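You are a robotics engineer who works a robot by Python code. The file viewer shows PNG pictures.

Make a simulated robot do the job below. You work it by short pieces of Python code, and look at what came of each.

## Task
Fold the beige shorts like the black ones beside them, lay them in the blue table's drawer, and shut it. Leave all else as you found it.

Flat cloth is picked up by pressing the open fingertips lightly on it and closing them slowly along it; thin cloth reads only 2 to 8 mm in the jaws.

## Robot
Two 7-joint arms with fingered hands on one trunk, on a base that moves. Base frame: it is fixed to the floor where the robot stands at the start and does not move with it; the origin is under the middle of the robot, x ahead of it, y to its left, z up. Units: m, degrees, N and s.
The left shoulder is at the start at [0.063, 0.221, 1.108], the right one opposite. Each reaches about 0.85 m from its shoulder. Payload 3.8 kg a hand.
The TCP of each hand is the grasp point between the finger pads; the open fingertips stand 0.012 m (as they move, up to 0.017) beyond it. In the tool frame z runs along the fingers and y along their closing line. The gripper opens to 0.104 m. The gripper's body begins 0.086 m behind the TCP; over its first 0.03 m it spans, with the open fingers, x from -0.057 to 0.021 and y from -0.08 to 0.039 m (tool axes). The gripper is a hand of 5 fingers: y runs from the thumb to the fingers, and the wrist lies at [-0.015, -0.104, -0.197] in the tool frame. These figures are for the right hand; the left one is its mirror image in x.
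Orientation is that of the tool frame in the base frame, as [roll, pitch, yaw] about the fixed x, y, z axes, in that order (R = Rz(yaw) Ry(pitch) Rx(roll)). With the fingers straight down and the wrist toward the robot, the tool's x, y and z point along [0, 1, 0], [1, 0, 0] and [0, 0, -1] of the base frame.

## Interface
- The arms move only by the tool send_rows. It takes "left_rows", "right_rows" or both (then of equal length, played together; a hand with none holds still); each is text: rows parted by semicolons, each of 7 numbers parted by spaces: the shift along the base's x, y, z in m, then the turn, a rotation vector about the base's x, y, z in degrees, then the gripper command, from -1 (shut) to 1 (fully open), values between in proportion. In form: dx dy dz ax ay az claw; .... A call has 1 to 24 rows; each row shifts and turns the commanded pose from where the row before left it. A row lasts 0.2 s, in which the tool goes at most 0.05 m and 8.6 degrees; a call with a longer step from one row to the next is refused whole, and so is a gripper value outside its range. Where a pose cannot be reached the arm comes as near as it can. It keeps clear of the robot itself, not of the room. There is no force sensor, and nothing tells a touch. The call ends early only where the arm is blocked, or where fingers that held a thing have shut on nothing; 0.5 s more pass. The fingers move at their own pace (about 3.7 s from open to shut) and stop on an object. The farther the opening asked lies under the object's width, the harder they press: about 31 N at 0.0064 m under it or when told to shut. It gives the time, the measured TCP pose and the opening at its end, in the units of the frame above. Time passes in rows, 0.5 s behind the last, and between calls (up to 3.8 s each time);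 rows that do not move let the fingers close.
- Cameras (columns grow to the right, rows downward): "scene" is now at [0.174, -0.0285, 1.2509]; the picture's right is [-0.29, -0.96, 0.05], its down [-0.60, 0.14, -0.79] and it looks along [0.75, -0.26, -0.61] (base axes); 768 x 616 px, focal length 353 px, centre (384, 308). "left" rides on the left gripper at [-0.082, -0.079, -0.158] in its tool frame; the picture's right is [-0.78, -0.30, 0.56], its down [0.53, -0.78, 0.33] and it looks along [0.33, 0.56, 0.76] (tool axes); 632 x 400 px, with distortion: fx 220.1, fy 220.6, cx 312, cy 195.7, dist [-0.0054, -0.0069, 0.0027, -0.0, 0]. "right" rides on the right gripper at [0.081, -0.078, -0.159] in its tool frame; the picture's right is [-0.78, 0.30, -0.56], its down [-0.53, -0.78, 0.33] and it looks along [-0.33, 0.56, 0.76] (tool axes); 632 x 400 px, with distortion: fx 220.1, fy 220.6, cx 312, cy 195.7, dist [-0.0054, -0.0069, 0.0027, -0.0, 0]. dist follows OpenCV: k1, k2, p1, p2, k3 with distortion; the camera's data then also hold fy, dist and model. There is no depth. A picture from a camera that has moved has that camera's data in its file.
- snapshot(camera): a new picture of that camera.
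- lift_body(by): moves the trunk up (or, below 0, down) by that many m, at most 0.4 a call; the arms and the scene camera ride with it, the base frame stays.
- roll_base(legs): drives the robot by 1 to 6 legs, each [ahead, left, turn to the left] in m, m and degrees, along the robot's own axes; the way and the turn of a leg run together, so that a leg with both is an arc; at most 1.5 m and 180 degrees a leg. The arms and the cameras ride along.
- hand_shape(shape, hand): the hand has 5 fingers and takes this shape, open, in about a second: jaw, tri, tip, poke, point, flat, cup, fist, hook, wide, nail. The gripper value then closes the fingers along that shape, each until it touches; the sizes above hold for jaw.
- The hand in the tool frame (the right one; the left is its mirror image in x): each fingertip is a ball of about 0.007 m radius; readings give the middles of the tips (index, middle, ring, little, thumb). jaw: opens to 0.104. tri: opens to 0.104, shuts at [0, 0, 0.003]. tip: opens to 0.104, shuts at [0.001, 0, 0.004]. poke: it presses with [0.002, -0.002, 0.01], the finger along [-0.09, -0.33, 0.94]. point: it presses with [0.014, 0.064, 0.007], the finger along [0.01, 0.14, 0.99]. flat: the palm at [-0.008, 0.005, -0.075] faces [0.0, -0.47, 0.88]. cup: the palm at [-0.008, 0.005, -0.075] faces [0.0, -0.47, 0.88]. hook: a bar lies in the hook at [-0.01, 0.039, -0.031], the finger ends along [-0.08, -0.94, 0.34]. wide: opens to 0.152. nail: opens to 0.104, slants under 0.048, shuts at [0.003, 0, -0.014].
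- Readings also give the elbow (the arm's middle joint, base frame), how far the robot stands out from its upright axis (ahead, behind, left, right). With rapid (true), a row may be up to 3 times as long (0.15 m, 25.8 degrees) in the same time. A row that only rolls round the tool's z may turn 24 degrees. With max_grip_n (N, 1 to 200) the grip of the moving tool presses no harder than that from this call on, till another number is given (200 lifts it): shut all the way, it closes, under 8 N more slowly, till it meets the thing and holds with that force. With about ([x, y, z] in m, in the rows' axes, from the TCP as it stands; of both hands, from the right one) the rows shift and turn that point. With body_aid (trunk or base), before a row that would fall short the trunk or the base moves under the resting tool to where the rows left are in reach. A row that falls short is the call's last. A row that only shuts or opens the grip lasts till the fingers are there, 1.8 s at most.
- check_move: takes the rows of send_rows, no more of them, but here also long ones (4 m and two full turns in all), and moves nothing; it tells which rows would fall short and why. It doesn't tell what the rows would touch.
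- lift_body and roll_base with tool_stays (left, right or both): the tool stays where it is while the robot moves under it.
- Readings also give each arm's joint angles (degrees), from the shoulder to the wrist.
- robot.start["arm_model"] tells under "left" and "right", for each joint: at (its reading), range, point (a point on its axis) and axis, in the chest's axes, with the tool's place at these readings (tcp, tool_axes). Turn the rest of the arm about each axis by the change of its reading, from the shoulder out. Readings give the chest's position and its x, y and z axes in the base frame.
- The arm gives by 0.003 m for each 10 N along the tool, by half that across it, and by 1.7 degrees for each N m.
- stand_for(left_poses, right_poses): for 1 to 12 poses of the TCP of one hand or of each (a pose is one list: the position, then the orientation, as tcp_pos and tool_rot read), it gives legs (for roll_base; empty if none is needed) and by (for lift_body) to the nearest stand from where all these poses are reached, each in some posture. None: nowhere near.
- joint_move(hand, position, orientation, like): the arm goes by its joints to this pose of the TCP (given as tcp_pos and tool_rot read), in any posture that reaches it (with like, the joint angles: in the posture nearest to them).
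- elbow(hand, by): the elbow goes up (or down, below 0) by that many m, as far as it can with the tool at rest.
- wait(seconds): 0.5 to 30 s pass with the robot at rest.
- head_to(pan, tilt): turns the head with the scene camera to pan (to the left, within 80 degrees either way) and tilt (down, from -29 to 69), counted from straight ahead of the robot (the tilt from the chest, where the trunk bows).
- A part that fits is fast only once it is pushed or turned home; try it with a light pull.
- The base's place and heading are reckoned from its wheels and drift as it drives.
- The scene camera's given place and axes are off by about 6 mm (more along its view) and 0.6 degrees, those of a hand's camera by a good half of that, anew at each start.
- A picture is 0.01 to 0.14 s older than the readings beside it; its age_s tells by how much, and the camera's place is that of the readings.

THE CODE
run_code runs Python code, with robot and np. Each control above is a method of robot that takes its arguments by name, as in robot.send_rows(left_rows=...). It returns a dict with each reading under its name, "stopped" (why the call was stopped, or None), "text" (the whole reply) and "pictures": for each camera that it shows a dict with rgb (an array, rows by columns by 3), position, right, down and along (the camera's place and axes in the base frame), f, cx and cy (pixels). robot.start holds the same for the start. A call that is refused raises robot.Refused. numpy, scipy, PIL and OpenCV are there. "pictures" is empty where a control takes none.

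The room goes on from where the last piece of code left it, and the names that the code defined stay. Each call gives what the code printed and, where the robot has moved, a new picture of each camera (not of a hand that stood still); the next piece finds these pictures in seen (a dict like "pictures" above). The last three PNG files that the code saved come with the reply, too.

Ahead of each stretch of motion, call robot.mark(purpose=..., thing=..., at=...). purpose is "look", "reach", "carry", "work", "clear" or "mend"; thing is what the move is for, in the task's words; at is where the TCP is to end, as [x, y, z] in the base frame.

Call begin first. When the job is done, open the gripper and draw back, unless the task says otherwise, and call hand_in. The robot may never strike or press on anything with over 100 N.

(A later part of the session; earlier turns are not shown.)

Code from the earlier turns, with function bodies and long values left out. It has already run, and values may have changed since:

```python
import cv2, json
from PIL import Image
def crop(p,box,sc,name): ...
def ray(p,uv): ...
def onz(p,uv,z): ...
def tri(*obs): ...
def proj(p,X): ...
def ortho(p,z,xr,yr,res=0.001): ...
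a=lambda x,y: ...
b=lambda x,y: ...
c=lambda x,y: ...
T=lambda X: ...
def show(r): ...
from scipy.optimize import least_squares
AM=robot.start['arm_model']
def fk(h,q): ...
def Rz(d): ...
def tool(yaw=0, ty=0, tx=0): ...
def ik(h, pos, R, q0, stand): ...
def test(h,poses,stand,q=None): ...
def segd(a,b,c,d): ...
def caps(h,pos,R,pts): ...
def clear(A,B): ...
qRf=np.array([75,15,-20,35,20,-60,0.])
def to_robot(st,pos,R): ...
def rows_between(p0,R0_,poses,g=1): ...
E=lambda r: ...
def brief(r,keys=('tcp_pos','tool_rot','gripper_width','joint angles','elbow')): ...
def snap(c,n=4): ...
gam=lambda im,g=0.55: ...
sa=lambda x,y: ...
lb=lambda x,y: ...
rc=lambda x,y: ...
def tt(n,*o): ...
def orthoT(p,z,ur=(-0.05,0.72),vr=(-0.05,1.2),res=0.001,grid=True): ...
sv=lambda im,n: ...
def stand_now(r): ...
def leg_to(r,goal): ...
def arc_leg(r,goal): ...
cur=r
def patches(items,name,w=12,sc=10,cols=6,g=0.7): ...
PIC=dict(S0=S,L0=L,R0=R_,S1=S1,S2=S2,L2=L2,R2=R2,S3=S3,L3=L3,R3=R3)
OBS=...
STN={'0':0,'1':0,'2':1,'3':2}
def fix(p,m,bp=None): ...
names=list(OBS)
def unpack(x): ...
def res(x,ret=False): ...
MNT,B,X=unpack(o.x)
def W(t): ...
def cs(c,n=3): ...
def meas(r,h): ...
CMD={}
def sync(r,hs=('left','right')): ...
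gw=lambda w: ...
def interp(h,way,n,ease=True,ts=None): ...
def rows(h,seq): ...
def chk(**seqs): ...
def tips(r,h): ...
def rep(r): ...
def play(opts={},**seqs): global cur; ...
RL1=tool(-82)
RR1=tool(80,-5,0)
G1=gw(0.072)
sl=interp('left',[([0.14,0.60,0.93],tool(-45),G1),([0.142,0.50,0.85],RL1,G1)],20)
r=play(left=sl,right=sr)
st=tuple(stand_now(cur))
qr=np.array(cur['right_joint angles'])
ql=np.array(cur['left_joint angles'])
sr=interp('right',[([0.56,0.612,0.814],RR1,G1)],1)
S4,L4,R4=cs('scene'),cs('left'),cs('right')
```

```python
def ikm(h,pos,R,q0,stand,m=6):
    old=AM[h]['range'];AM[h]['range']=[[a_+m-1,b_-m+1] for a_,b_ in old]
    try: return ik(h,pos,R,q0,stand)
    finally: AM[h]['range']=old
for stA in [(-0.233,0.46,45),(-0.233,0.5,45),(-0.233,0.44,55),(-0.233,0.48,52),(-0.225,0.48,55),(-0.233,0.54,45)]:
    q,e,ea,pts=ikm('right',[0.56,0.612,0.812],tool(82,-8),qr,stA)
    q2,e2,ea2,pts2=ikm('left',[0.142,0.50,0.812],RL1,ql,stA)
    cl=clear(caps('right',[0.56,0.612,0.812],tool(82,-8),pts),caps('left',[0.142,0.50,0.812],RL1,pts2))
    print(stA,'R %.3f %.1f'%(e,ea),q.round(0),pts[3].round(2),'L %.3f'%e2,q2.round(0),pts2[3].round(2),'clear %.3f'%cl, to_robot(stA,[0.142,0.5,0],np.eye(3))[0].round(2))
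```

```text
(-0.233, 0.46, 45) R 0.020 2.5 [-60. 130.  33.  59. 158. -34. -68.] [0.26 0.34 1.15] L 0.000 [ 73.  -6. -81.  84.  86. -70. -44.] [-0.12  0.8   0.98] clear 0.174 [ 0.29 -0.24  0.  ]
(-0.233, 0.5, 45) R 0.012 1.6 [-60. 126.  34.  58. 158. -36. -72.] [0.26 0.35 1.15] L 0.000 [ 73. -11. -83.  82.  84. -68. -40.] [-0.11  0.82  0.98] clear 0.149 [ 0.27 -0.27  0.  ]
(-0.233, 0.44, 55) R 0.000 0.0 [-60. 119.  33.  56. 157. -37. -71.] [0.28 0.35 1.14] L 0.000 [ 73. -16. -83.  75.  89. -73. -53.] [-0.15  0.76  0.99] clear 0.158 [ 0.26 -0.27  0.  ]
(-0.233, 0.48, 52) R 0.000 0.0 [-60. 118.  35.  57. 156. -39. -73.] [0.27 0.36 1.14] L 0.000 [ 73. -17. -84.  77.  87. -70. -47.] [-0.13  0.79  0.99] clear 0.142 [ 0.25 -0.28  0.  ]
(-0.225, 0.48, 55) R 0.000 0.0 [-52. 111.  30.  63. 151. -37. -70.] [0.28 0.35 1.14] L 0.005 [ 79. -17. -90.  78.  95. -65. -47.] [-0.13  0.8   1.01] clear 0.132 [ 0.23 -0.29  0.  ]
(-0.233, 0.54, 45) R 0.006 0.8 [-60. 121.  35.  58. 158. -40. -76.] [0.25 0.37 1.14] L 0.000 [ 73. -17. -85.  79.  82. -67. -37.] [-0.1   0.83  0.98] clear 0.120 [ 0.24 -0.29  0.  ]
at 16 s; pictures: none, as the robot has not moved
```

```python
def ev(stA,PL,RL,PR,RR,m=6):
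    q,e,ea,pts=ikm('right',PR,RR,qr,stA,m)
    q2,e2,ea2,pts2=ikm('left',PL,RL,ql,stA,m)
    cl=clear(caps('right',PR,RR,pts),caps('left',PL,RL,pts2))
    knee=Rz(stA[2])@[0.16,-0.13,0]+[stA[0],stA[1],0]
    print(stA,'R %.3f'%e,q.round(0),pts[3].round(2),'| L %.3f'%e2,q2.round(0),pts2[3].round(2),pts2[5].round(2),'cl %.2f'%cl,'knee',knee[:2].round(3))
for stA in [(-0.233,0.40,55),(-0.233,0.42,54),(-0.233,0.44,53),(-0.228,0.40,58)]:
    ev(stA,[0.142,0.50,0.812],RL1,[0.56,0.612,0.812],tool(82,-8))
print('after drag')
ev((-0.27,0.27,54),[0.105,0.335,0.84],RL1,[0.523,0.447,0.84],tool(82,-8))
ev((-0.27,0.27,54),[0.105,0.42,0.98],tool(-82,0,-8),[0.523,0.48,0.92],tool(82,-8,8))
ev((-0.27,0.60,54),[0.105,0.75,1.02],tool(-82,0,-10),[0.523,0.72,0.94],tool(82,-8,10))
for v_ in (0.62,0.68): ev((-0.27,v_,54),[0.105,0.89,0.83],tool(-82,0,-30),[0.523,0.775,0.83],tool(82,-8,30))
```

```text
(-0.233, 0.4, 55) R 0.009 [-60. 124.  32.  56. 158. -34. -67.] [0.28 0.33 1.14] | L 0.000 [ 74. -12. -81.  74.  91. -75. -57.] [-0.16  0.73  0.99] [0.14 0.61 1.01] cl 0.18 knee [-0.035  0.456]
(-0.233, 0.42, 54) R 0.006 [-60. 123.  32.  56. 158. -35. -68.] [0.27 0.34 1.14] | L 0.000 [ 74. -13. -81.  76.  90. -74. -54.] [-0.15  0.75  0.99] [0.14 0.61 1.01] cl 0.17 knee [-0.034  0.473]
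(-0.233, 0.44, 53) R 0.004 [-60. 122.  33.  56. 158. -36. -70.] [0.27 0.34 1.14] | L 0.000 [ 74. -13. -82.  77.  89. -72. -51.] [-0.15  0.76  0.99] [0.14 0.61 1.01] cl 0.16 knee [-0.033  0.49 ]
(-0.228, 0.4, 58) R 0.000 [-60. 119.  33.  56. 156. -36. -67.] [0.29 0.33 1.14] | L 0.000 [ 74. -15. -81.  73.  92. -76. -58.] [-0.16  0.73  0.99] [0.14 0.61 1.01] cl 0.17 knee [-0.033  0.467]
after drag
(-0.27, 0.27, 54) R 0.000 [-56. 120.  32.  56. 155. -39. -67.] [0.24 0.18 1.15] | L 0.000 [ 76. -14. -80.  77.  91. -75. -50.] [-0.18  0.6   1.  ] [0.11 0.44 1.04] cl 0.15 knee [-0.071  0.323]
(-0.27, 0.27, 54) R 0.000 [-51. 133.  27.  46. 152. -52. -55.] [0.23 0.23 1.18] | L 0.000 [ 86.  -8. -64.  76. 105. -87. -54.] [-0.19  0.64  1.05] [0.1  0.55 1.16] cl 0.14 knee [-0.071  0.323]
(-0.27, 0.6, 54) R 0.000 [-33. 122.  17.  58. 144. -54. -56.] [0.22 0.49 1.21] | L 0.000 [ 89.  -9. -60.  74. 108. -89. -52.] [-0.19  0.97  1.06] [0.1  0.89 1.2 ] cl 0.17 knee [-0.071  0.653]
(-0.27, 0.62, 54) R 0.010 [-60. 141.  15.  42. 152. -55. -50.] [0.22 0.62 1.16] | L 0.000 [ 71.  -5. -58.  43. 112. -95. -94.] [-0.22  0.98  0.98] [0.09 1.08 0.95] cl 0.27 knee [-0.071  0.673]
(-0.27, 0.68, 54) R 0.000 [-57. 133.  16.  46. 146. -56. -52.] [0.23 0.64 1.16] | L 0.000 [ 66.  -3. -61.  57. 111. -88. -86.] [-0.23  1.03  0.95] [0.09 1.08 0.95] cl 0.27 knee [-0.071  0.733]
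at 16 s; pictures: none, as the robot has not moved
```

```python
lg=arc_leg(cur,(-0.233,0.425,56));print(lg)
robot.mark(purpose="reach",thing="beige shorts",at=W([0.56,0.612,0.812]).round(3).tolist())
r=robot.roll_base(legs=[lg],tool_stays='both');cur=r;rep(r)
S5,L5,R5=cs('scene'),cs('left'),cs('right')
def overlay(p,r,h,z,box,sc,name,extra=[]):
    im=np.array(Image.fromarray(gam(p['rgb'],0.75)).crop(box).resize((int((box[2]-box[0])*sc),int((box[3]-box[1])*sc)),Image.BICUBIC))
    f=lambda X:tuple(((proj(p,W(X))[0]+0.5-box[:2])*sc).round().astype(int))
    for t in tips(r,h):
        cv2.circle(im,f(t),4,(255,0,0),-1);cv2.circle(im,f([t[0],t[1],z]),4,(0,255,0),-1);cv2.line(im,f(t),f([t[0],t[1],z]),(255,255,0),1)
    for X in extra: cv2.circle(im,f(X),4,(0,255,255),-1)
    sv(im,name)
overlay(L5,r,'left',0.805,(220,140,440,360),5,'a.png',[[0.1155,0.4682,0.8124]])
overlay(R5,r,'right',0.805,(200,130,420,350),5,'b.png',[[0.5919,0.5826,0.8141],[0.5335,0.7811,0.8089]])
```

```text
[0.0176, 0.0148, 10.9]
t 17.9 stopped None stand [-0.232  0.428 56.2  ] chest z 1.1155
left [0.1417 0.499  0.8492] err mm [-0.3 -1.  -0.8] rot [-0.   0.2 -0. ] w 0.0723 elbow [-0.151  0.75   1.005] [77.3, -15.6, -79.7, 75.9, 92.6, -76.2, -52.0]
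right [0.5535 0.6061 0.8602] err mm [-0.6 -1.4  0.2] rot [ 0.   0.2 -0. ] w 0.0714 elbow [0.274 0.328 1.164] [-47.6, 117.9, 25.3, 59.6, 154.0, -40.5, -61.1]
at 18 s; pictures: scene, a.png, b.png
```

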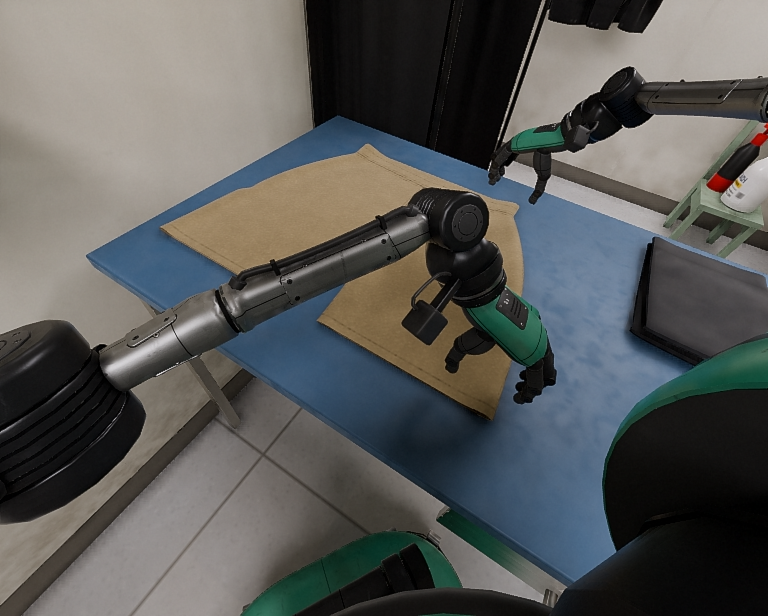

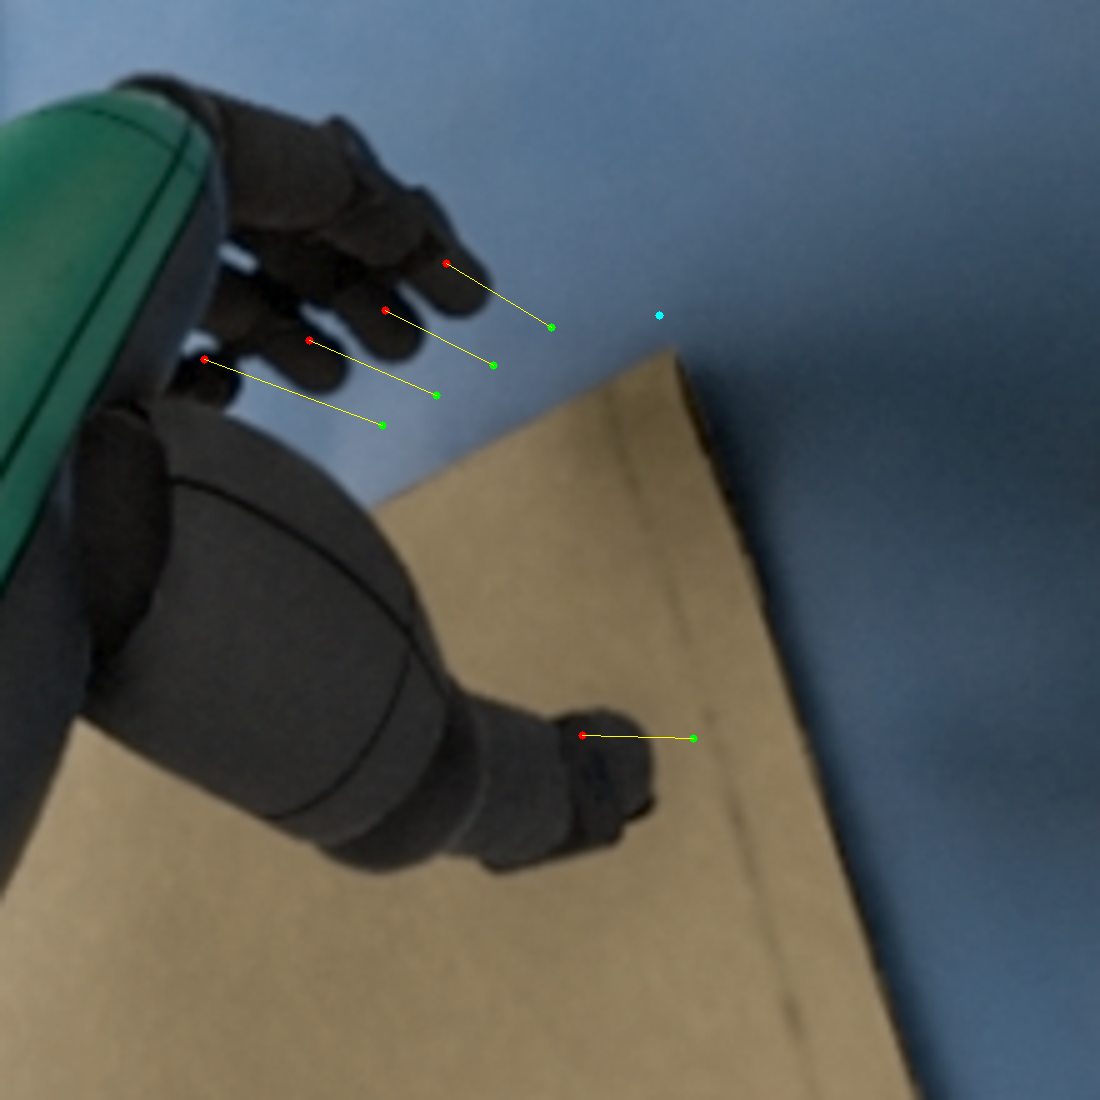

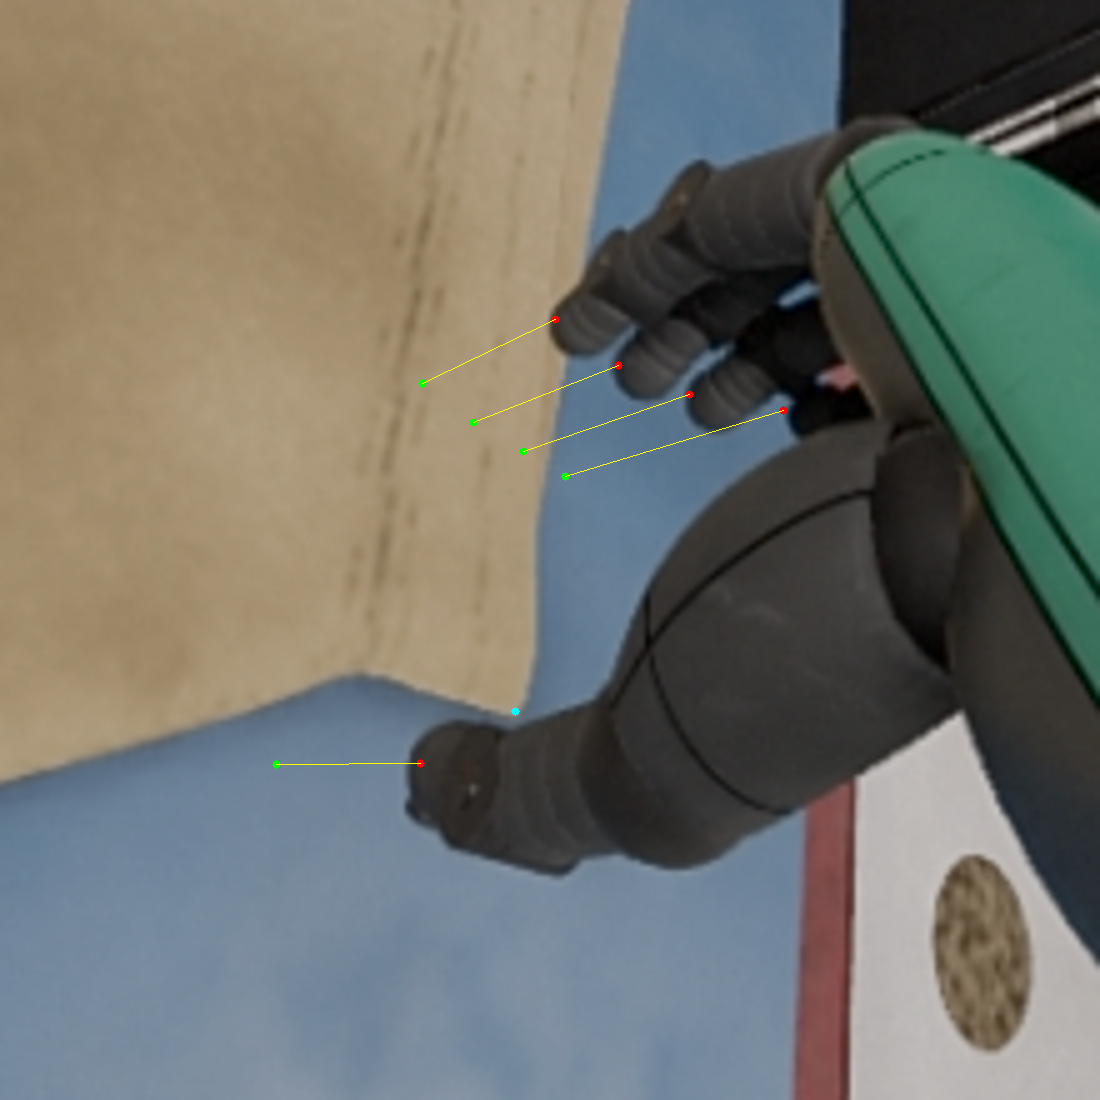

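```python
unfix=lambda p:fix(p,-MNT[{353:'S'}.get(int(p['f']),None) or p['h']])
for p,h in((L4,'L'),(L5,'L'),(R4,'R'),(R5,'R')): p['h']=h
PIC.update(S4=unfix(S4),L4=unfix(L4),R4=unfix(R4),S5=unfix(S5),L5=unfix(L5),R5=unfix(R5));STN.update({'4':2,'5':3})
la=lambda x,y:(220+x/5-.5,140+y/5-.5);ra=lambda x,y:(200+x/5-.5,130+y/5-.5)
TIP=[('L5',W(tips(cur,'left')[i]),la(*uv)) for i,uv in((0,(458,285)),(1,(392,332)),(2,(318,365)),(4,(612,755)))]+[('R5',W(tips(cur,'right')[i]),ra(*uv)) for i,uv in((0,(583,325)),(1,(645,372)),(2,(716,403)),(4,(447,765)))]
Xd=dict(zip(names,X))
new=[(n+' '+k,fix(PIC[k],MNT[k[0]]),proj(fix(PIC[k],MNT[k[0]]),Xd[n])[0]) for n,k in [('hemRo','L4'),('hemRo','L5'),('hemRo','S5'),('hemRi','S5'),('waistR','R4'),('waistR','R5'),('waistR','S5'),('junc','R4'),('junc','R5'),('tabBL','R4'),('tabBL','R5'),('tabBL','S5'),('notch','R4'),('notch','R5'),('bnt','S4'),('bnt','L4'),('hcL','L4'),('hcR','L4')]]
for n,p,uv in new: print(n,uv.round(1))
patches(new,'a.png')
```

```text
hemRo L4 [351.  202.2]
hemRo L5 [351.2 202.5]
hemRo S5 [493.  420.5]
hemRi S5 [316.7 320.4]
waistR R4 [301.8 272.8]
waistR R5 [302.3 271.7]
waistR S5 [519.9 206.4]
junc R4 [290.9 115.8]
junc R5 [291.3 115.5]
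tabBL R4 [370.9  60.7]
tabBL R5 [371.2  60.6]
tabBL S5 [338.3 114.7]
notch R4 [1536.8  -12.8]
notch R5 [1295.7   33. ]
bnt S4 [556.4 286. ]
bnt L4 [191.6 188.8]
hcL L4 [439.8  90.3]
hcR L4 [408.3  48.1]
at 18 s; pictures: a.png
```

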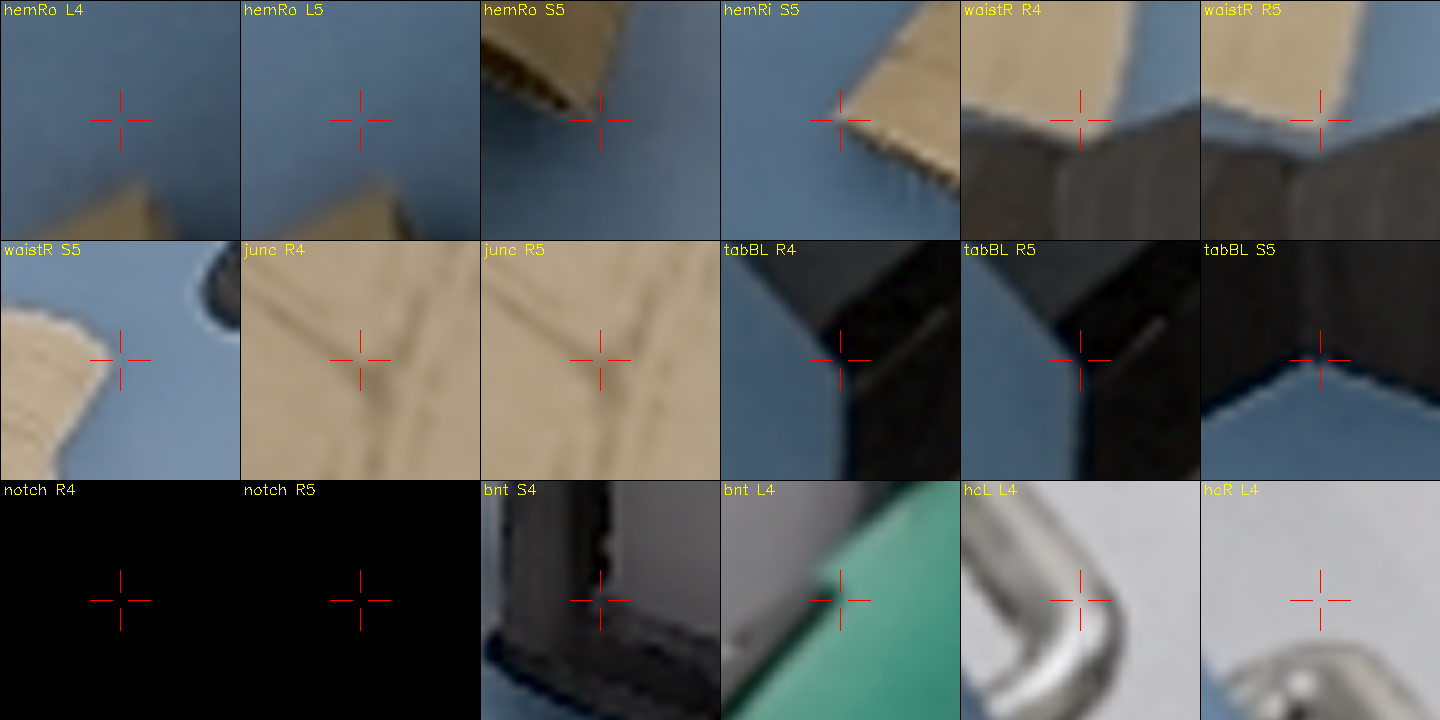

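```python
OBS['hemRo'].update(L4=(353,208.2),L5=(353.6,208.4),S5=(492.2,420.7))
OBS['hemRi'].update(S5=(316.3,320.4))
OBS['waistR'].update(R5=(302.9,273),S5=(519.3,206.4))
OBS['junc'].update(R4=(292.8,117.7),R5=(292.6,116.8))
OBS['tabBL'].update(R4=(371.8,61.5),R5=(371.4,61.2),S5=(338.2,114.6))
OBS['hcL'].update(L4=(440.5,93.5));OBS['hcR'].update(L4=(408.6,55.5))
hp=[k for k in PIC if k[0] in 'LR']
def unpack(x):
    return dict(S=x[0:6],L=x[6:12],R=x[12:18]),[x[18:21],x[21:24],np.zeros(3),x[24:27]],dict(zip(hp,x[27:27+3*len(hp)].reshape(-1,3))),x[27+3*len(hp):].reshape(-1,3)
def res(x,ret=False):
    M,B,D,X=unpack(x);C={k:fix(p,M[k[0]],B[STN[k[1]]]) for k,p in PIC.items()}
    for k in hp: C[k]['position']=C[k]['position']+D[k]
    e=[];lab=[]
    for n,Xi in zip(names,X):
        for k,uv in OBS[n].items(): e+=list((proj(C[k],Xi)[0]-uv)/(1.2 if n[:2] in('hc','hb') else 0.6));lab.append((n,k))
    for k,Xt,uv in TIP: e+=list((proj(fix(PIC[k],M[k[0]]),Xt)[0]-uv)/1.0);lab.append(('tip',k))
    if ret: return [(l,np.round(np.array(e[2*i:2*i+2]),1)) for i,l in enumerate(lab)]
    e+=list(M['S']/[.005,.005,.008,.5,.5,.5])+list(M['L']/[.003,.003,.004,.35,.35,.35])+list(M['R']/[.003,.003,.004,.35,.35,.35])
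    e+=list(B[0]/[.015,.015,1])+list(B[1]/[.008,.008,.7])+list(B[3]/[.003,.003,.4])
    for k in hp: e+=list(D[k]/0.0025)
    for a_,b_ in(('L0','L2'),('L4','L5'),('R4','R5')): e+=list((D[a_]-D[b_])/0.001)
    z=[X[names.index(n)][2] for n in('tabBL','tabBR','tabFR')];e+=[(z[0]-z[1])/.001,(z[1]-z[2])/.001]
    return np.array(e)
o=least_squares(res,np.r_[np.zeros(27+3*len(hp)),X.ravel()],x_scale='jac',loss='soft_l1')
MNT,B,D,X=unpack(o.x);print(MNT,B,D)
for n,Xi in list(zip(names,X))[:20]: print(n,T(Xi))
print([(l,e) for l,e in res(o.x,True) if np.abs(e).max()>1.5])
for k,z,ns in(('L5',0.81,[la(672,346)]),('R5',0.812,[ra(515,716),ra(360,674)])):
    for uv in ns: print(k,T(onz(fix(PIC[k],MNT[k[0]]),uv,z)))
```

```text
{'S': array([-0.0004,  0.0011, -0.0091,  0.2762,  0.3947,  0.0817]), 'L': array([-0.0042, -0.0017,  0.0054, -0.2809,  0.1329,  0.3762]), 'R': array([-0.0012,  0.0004, -0.0055, -0.3403,  0.5294,  0.1164])} [array([ 0.0078, -0.0019,  0.0752]), array([ 0.0013,  0.0012, -0.1656]), array([0., 0., 0.]), array([ 0.0007, -0.0003, -0.0014])] {'L0': array([-0.0013,  0.0006, -0.0028]), 'R0': array([ 0.0006, -0.0033,  0.001 ]), 'L2': array([-0.0012,  0.0004, -0.0027]), 'R2': array([ 0.0008, -0.0035,  0.0008]), 'L3': array([-0.0021,  0.0008, -0.0027]), 'R3': array([ 0.0012, -0.0013,  0.0021]), 'L4': array([-0.0013,  0.0003,  0.0002]), 'R4': array([0.0005, 0.0013, 0.0014]), 'L5': array([-0.0014,  0.0004,  0.0001]), 'R5': array([0.0008, 0.0012, 0.0015])}
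hemRo [0.1155 0.47   0.8112]
hemRi [0.117  0.7504 0.8072]
hemLi [0.1175 0.8179 0.8064]
crotch [0.3047 0.7822 0.807 ]
junc [0.534  0.7828 0.8072]
waistR [0.5892 0.5831 0.8146]
notch [0.3053 0.4989 0.808 ]
tabBL [0.7068 1.1358 0.8033]
tabBR [ 0.698  -0.0108  0.8033]
tabFR [ 0.005  -0.0061  0.803 ]
labTL [0.0084 0.3244 0.7605]
labBL [0.0077 0.3242 0.7355]
labTR [0.006  0.1958 0.762 ]
labBR [0.0054 0.1956 0.7363]
hbL [0.0106 0.3182 0.7098]
hbR [0.0097 0.1996 0.7081]
hcL [-0.0306  0.317   0.7111]
hcR [-0.0307  0.2029  0.709 ]
drBR [0.0011 0.0536 0.675 ]
drBL [0.0116 0.469  0.6678]
[(('drBL', 'S1'), array([-1.9, -1.2])), (('tip', 'L5'), array([-2.9,  0.9])), (('tip', 'R5'), array([0.4, 1.8]))]
L5 [0.1165 0.4699 0.81  ]
R5 [0.588  0.5822 0.812 ]
R5 [0.549  0.5817 0.812 ]
at 18 s; pictures: none, as the robot has not moved
```

```python
RL1=tool(-84,0,0);RR1=tool(84,-4,-3)
sl=interp('left',[([0.146,0.499,0.822],RL1,G1),([0.146,0.499,0.813],RL1,G1)],5,ease=False,ts=[0.6,1])
sr=interp('right',[([0.56,0.612,0.823],RR1,G1),([0.56,0.612,0.8135],RR1,G1)],5,ease=False,ts=[0.6,1])
t=robot.check_move(left_rows=rows('left',sl)[0],right_rows=rows('right',sr)[0])['text'];print(t[:200])
if t.startswith('every row'):
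    r=play(left=sl,right=sr)
    for h in('left','right'): print(r[h+'_fingertips']);print(tips(r,h))
    crop(gam(cs('left')['rgb'],.7),(220,130,440,350),4,'a.png');crop(gam(cs('right')['rgb'],.7),(200,130,420,350),4,'b.png')
```

```text
every row is in reach
left fingertips at the last pose, as now bent (base frame): [[0.856, -0.124, 0.809], [0.873, -0.126, 0.809], [0.888, -0.13, 0.813], [0.904, -0.133, 0.826], [0.876, -0.038, 0.81]]
t 19.3 stopped None stand [-0.232  0.428 56.2  ] chest z 1.116
left [0.1454 0.4982 0.815 ] err mm [-0.6 -0.8  2. ] rot [0.3 0.2 0.2] w 0.0722 elbow [-0.146  0.748  1.014] [80.0, -16.6, -87.3, 71.3, 99.0, -70.3, -57.7]
right [0.5585 0.6107 0.814 ] err mm [-1.5 -1.3  0.5] rot [0.2 0.3 0. ] w 0.0714 elbow [0.28  0.346 1.121] [-66.9, 118.7, 40.5, 48.5, 163.7, -44.4, -76.4]
[[-0.0058, 0.0426, 0.0033], [0.0105, 0.0424, 0.004], [0.0267, 0.0442, -0.0001], [0.0428, 0.0453, -0.013], [0.0002, -0.0445, 0.0023]]
[[0.1442 0.4553 0.8115]
 [0.1604 0.4572 0.8107]
 [0.1767 0.4572 0.8148]
 [0.1929 0.4577 0.8276]
 [0.1408 0.5425 0.8129]]
[[0.0057, 0.0436, 0.0042], [-0.0109, 0.0427, 0.0034], [-0.0272, 0.0441, -0.0004], [-0.0421, 0.0452, -0.013], [0.0009, -0.0446, 0.0028]]
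[[0.5575 0.6548 0.8119]
 [0.5739 0.6521 0.8137]
 [0.5899 0.6516 0.8186]
 [0.6039 0.6505 0.8322]
 [0.5533 0.5666 0.8087]]
at 19 s; pictures: scene, right, left, a.png, b.png
```

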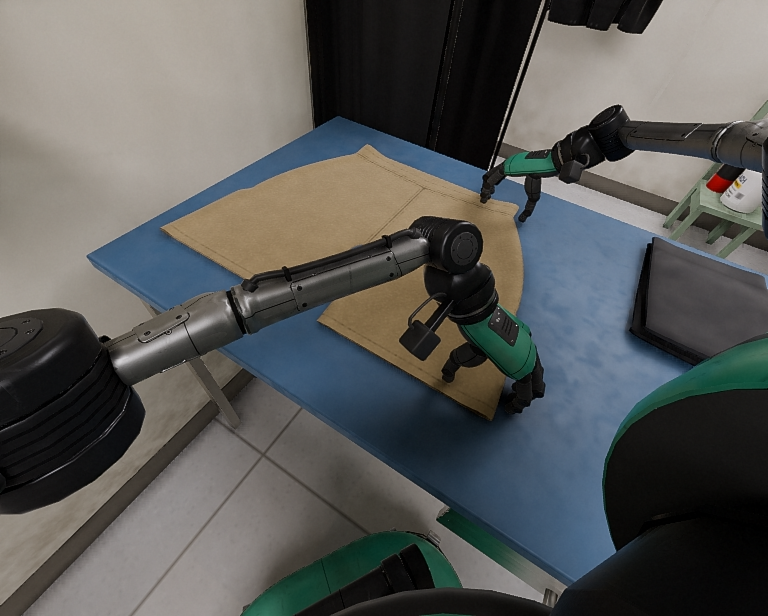

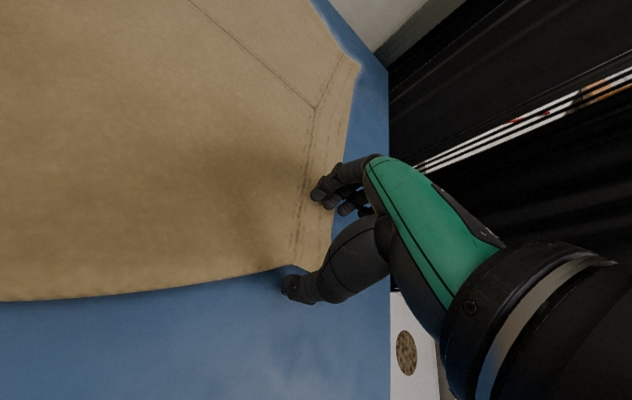

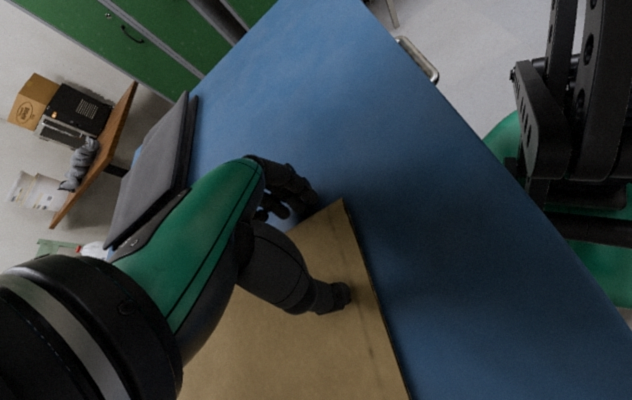

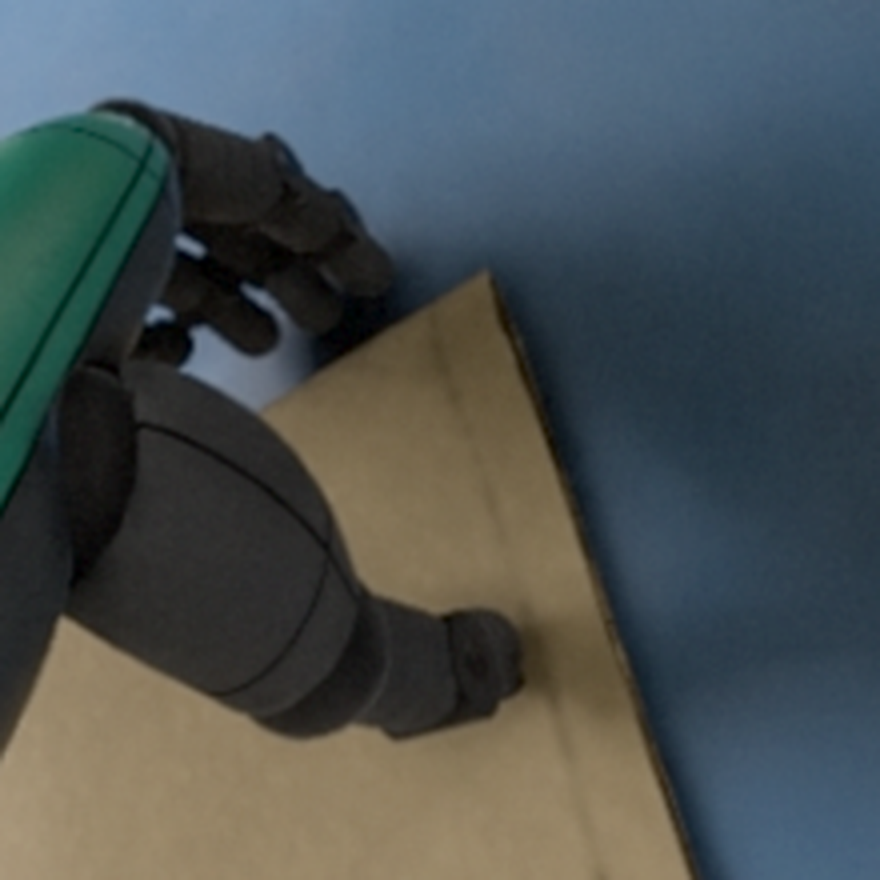

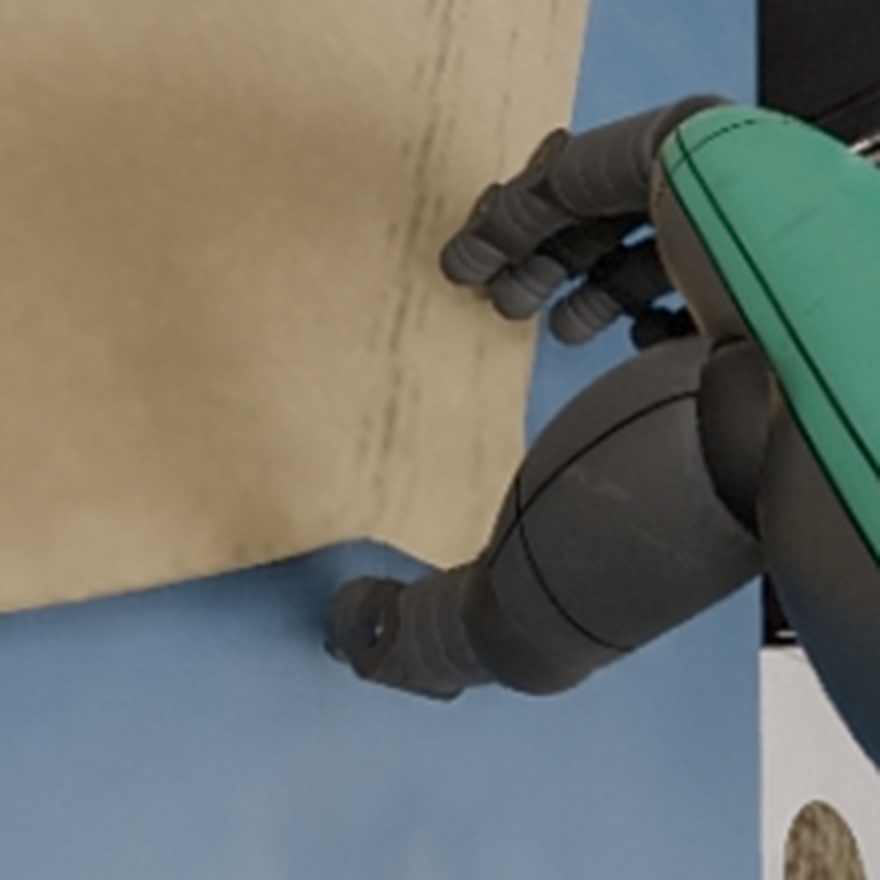

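```python
robot.mark(purpose="reach",thing="beige shorts",at=W([0.56,0.612,0.811]).round(3).tolist())
r=play(right=[(np.array([0.5605,0.6125,0.811]),RR1,G1)])
for h in('left','right'): print(tips(r,h)[:,2])
```

```text
t 19.9 stopped None stand [-0.232  0.428 56.2  ] chest z 1.1159
left [0.1455 0.4983 0.815 ] err mm [-0.5 -0.7  2. ] rot [0.3 0.2 0.2] w 0.0717 elbow [-0.146  0.748  1.014] [80.0, -16.6, -87.3, 71.3, 99.0, -70.3, -57.7]
right [0.5586 0.6109 0.8127] err mm [-1.9 -1.6  1.7] rot [0.2 0.3 0. ] w 0.0714 elbow [0.28  0.346 1.12 ] [-67.1, 118.7, 40.6, 48.4, 163.8, -44.3, -76.5]
[0.8115 0.8107 0.8148 0.8276 0.812 ]
[0.8106 0.8124 0.8173 0.8309 0.8074]
at 20 s; pictures: scene
```

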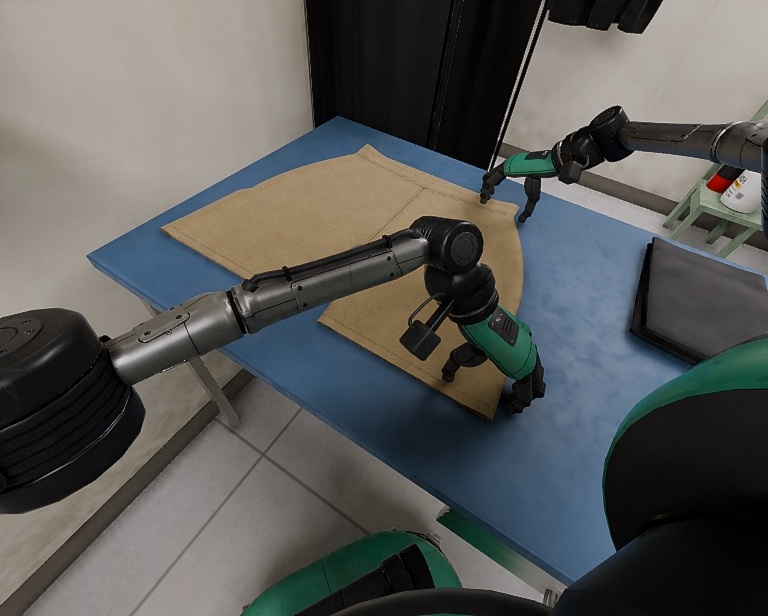

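```python
print(robot.check_move(right_rows="0 0 -0.003 0 0 0 0.38")['text'][:200])
robot.mark(purpose="reach",thing="beige shorts",at=W([0.146,0.499,0.813]).round(3).tolist())
sl=interp('left',[(CMD['left'][0],RL1,-1)],15,ease=False)+[(CMD['left'][0],RL1,-1)]
sr=interp('right',[(CMD['right'][0],RR1,-1)],15,ease=False)+[(CMD['right'][0],RR1,-1)]
r=play(left=sl,right=sr)
for h in('left','right'): print(r[h+'_fingertips']);print(tips(r,h))
crop(gam(cs('left')['rgb'],.7),(220,130,440,350),4,'a.png');crop(gam(cs('right')['rgb'],.7),(200,130,420,350),4,'b.png')
crop(gam(cs('scene')['rgb'],.7),(400,130,600,440),4,'c.png')
```

```text
every row is in reach
right fingertips at the last pose, as now bent (base frame): [[1.308, -0.038, 0.807], [1.324, -0.044, 0.808], [1.339, -0.049, 0.813], [1.352, -0.054, 0.827], [1.283, -0.121, 0.80
t 24.6 stopped stopped in row 8 (right hand): the held thing left the tool; the commanded pose is now the measured one stand [-0.232  0.428 56.2  ] chest z 1.1159
left [0.1454 0.4978 0.8169] err mm [-0.6 -1.2  3.9] rot [0.1 0.2 0.2] w 0.035 elbow [-0.145  0.749  1.015] [80.0, -16.6, -87.0, 71.4, 99.0, -70.4, -57.5]
right [0.5582 0.6118 0.814 ] err mm [-2.3 -0.7  3. ] rot [0.2 0.2 0. ] w 0.0325 elbow [0.28  0.347 1.121] [-66.9, 118.8, 40.5, 48.5, 163.7, -44.3, -76.2]
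['stopped in row 8 (right hand): the held thing left the tool; the commanded pose is now the measured one']
[[-0.006, 0.0238, 0.0042], [0.0114, 0.0244, 0.0035], [0.0283, 0.0241, -0.0002], [0.0431, 0.0265, -0.0116], [-0.0001, -0.0275, 0.0032]]
[[0.142  0.4735 0.8127]
 [0.1594 0.4748 0.8133]
 [0.1762 0.4769 0.817 ]
 [0.1912 0.4761 0.8283]
 [0.1424 0.5251 0.8137]]
[[0.0059, 0.0242, 0.004], [-0.0109, 0.0239, 0.0048], [-0.0279, 0.0249, 0.0001], [-0.0425, 0.0254, -0.0121], [-0.0004, -0.0258, 0.0031]]
[[0.5551 0.6367 0.811 ]
 [0.5718 0.6347 0.8113]
 [0.5884 0.6336 0.8171]
 [0.6021 0.632  0.8303]
 [0.5562 0.5863 0.8095]]
at 25 s; pictures: scene, right, left, a.png, b.png, c.png
```

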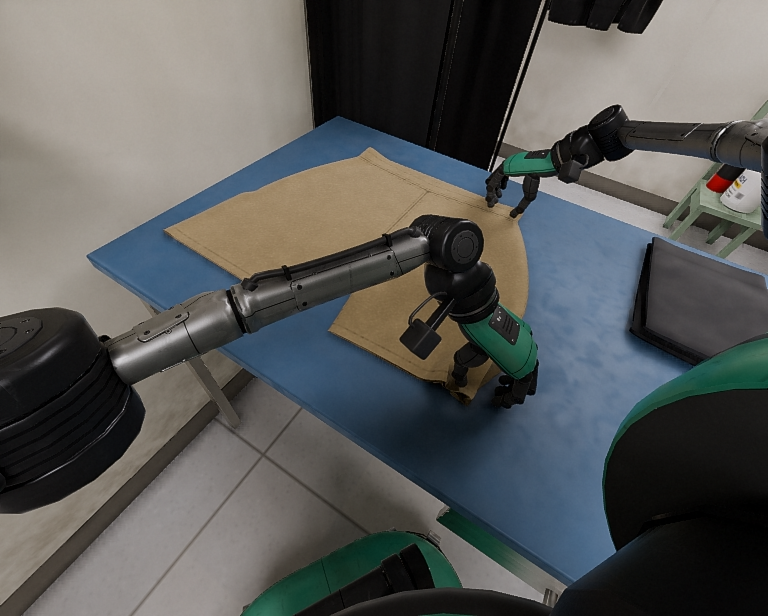

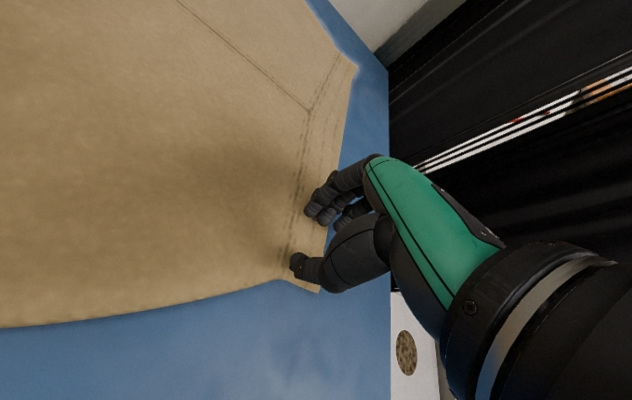

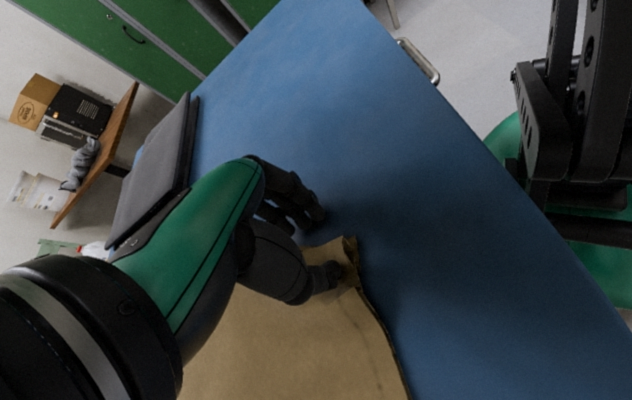

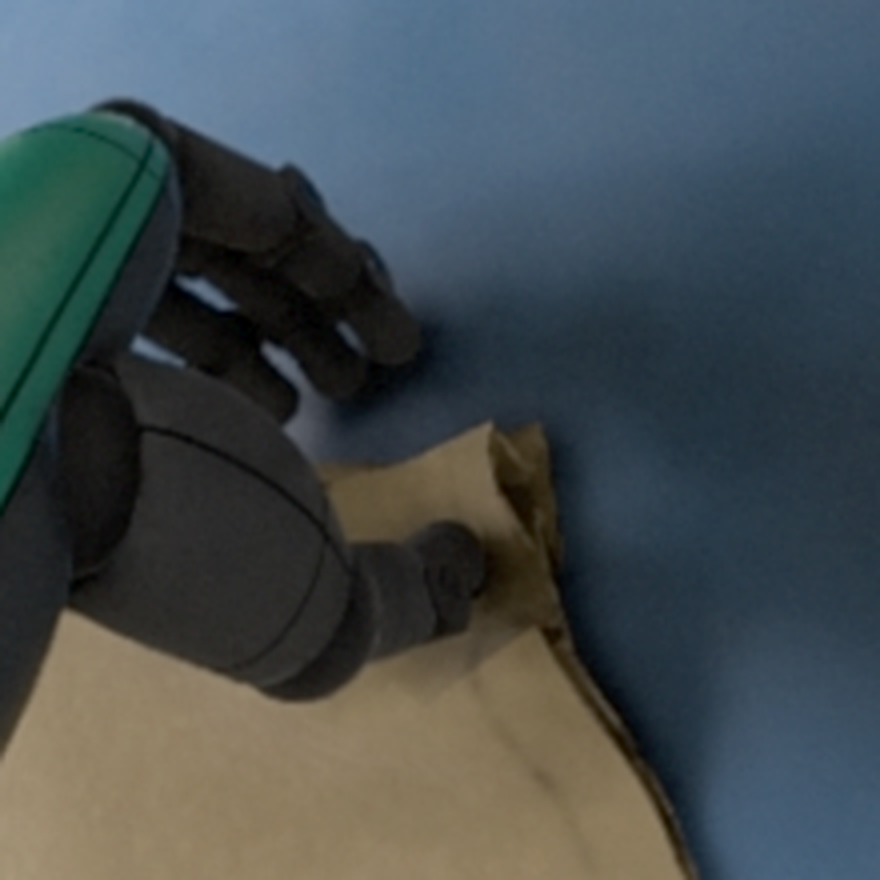

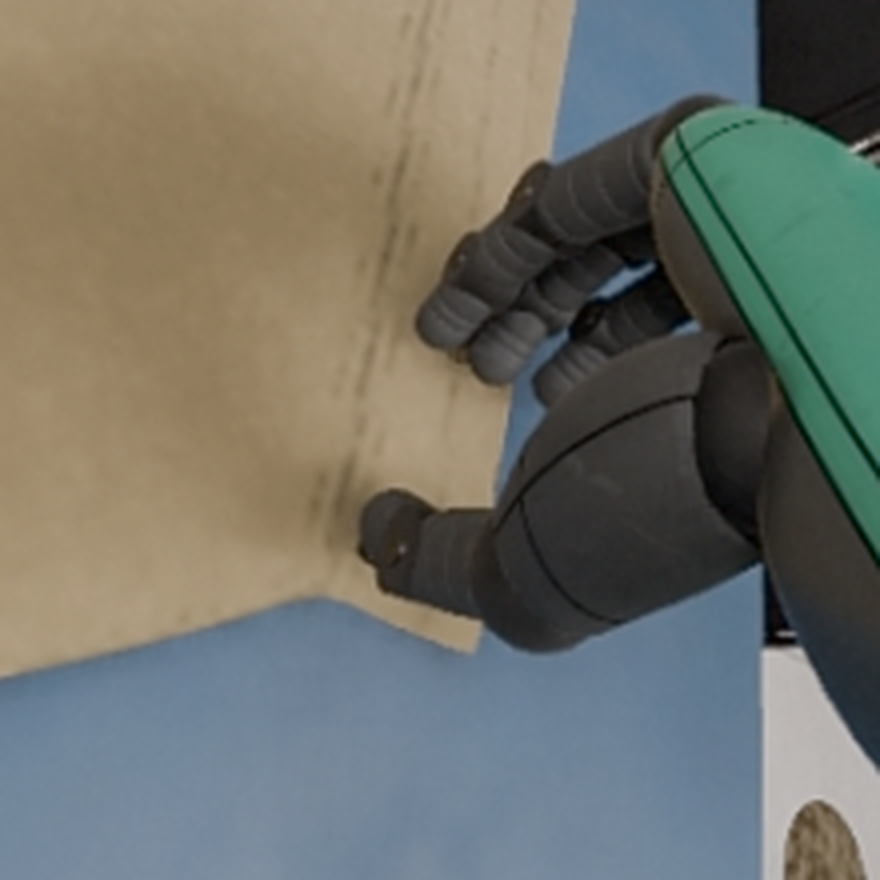

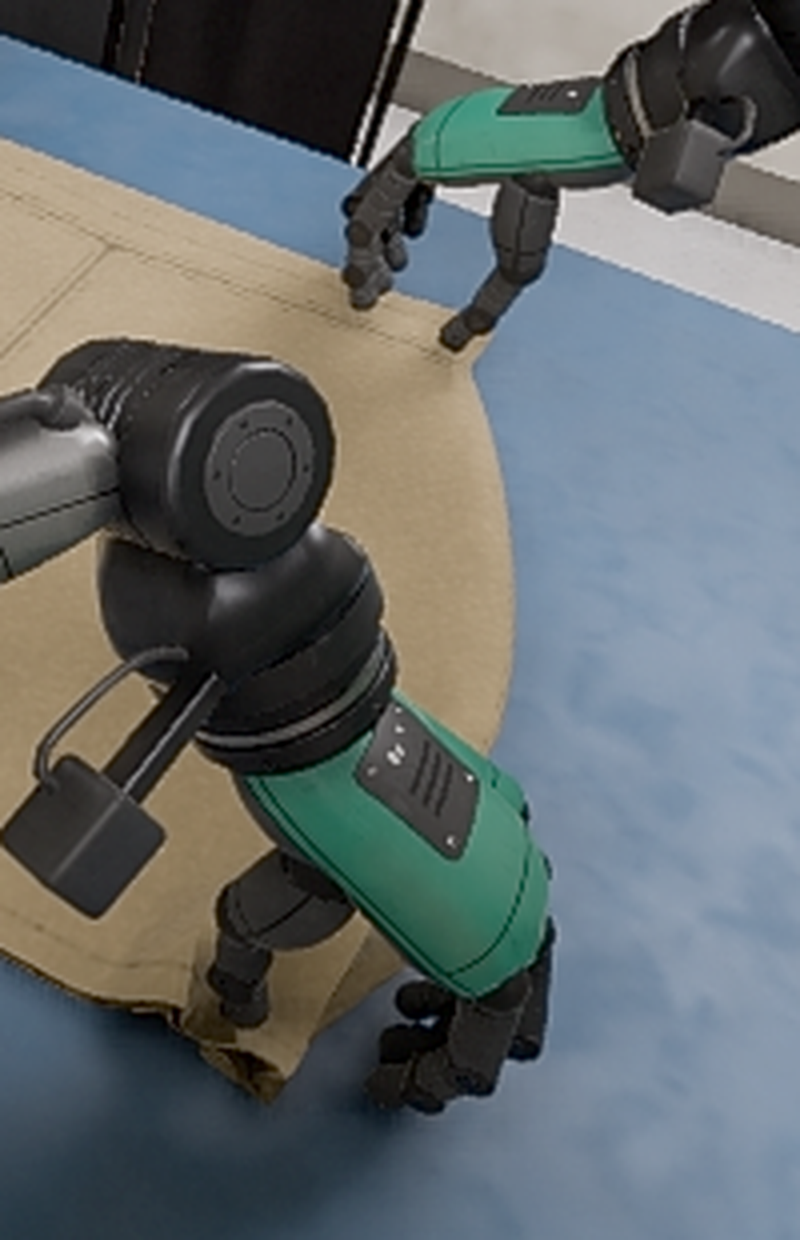

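```python
sync(cur);CMD['left']=(*CMD['left'][:2],gw(0.034));CMD['right']=(*CMD['right'][:2],gw(0.033))
S6,L6,R6=cs('scene',6),cs('left',6),cs('right',6)
crop(gam(L6['rgb'],.5),(280,200,410,350),9,'a.png')
crop(gam(S6['rgb'],.5),(400,335,530,425),11,'b.png')
sv(orthoT(S6,0.807),'c.png')
```

```text
at 25 s; pictures: a.png, b.png, c.png
```

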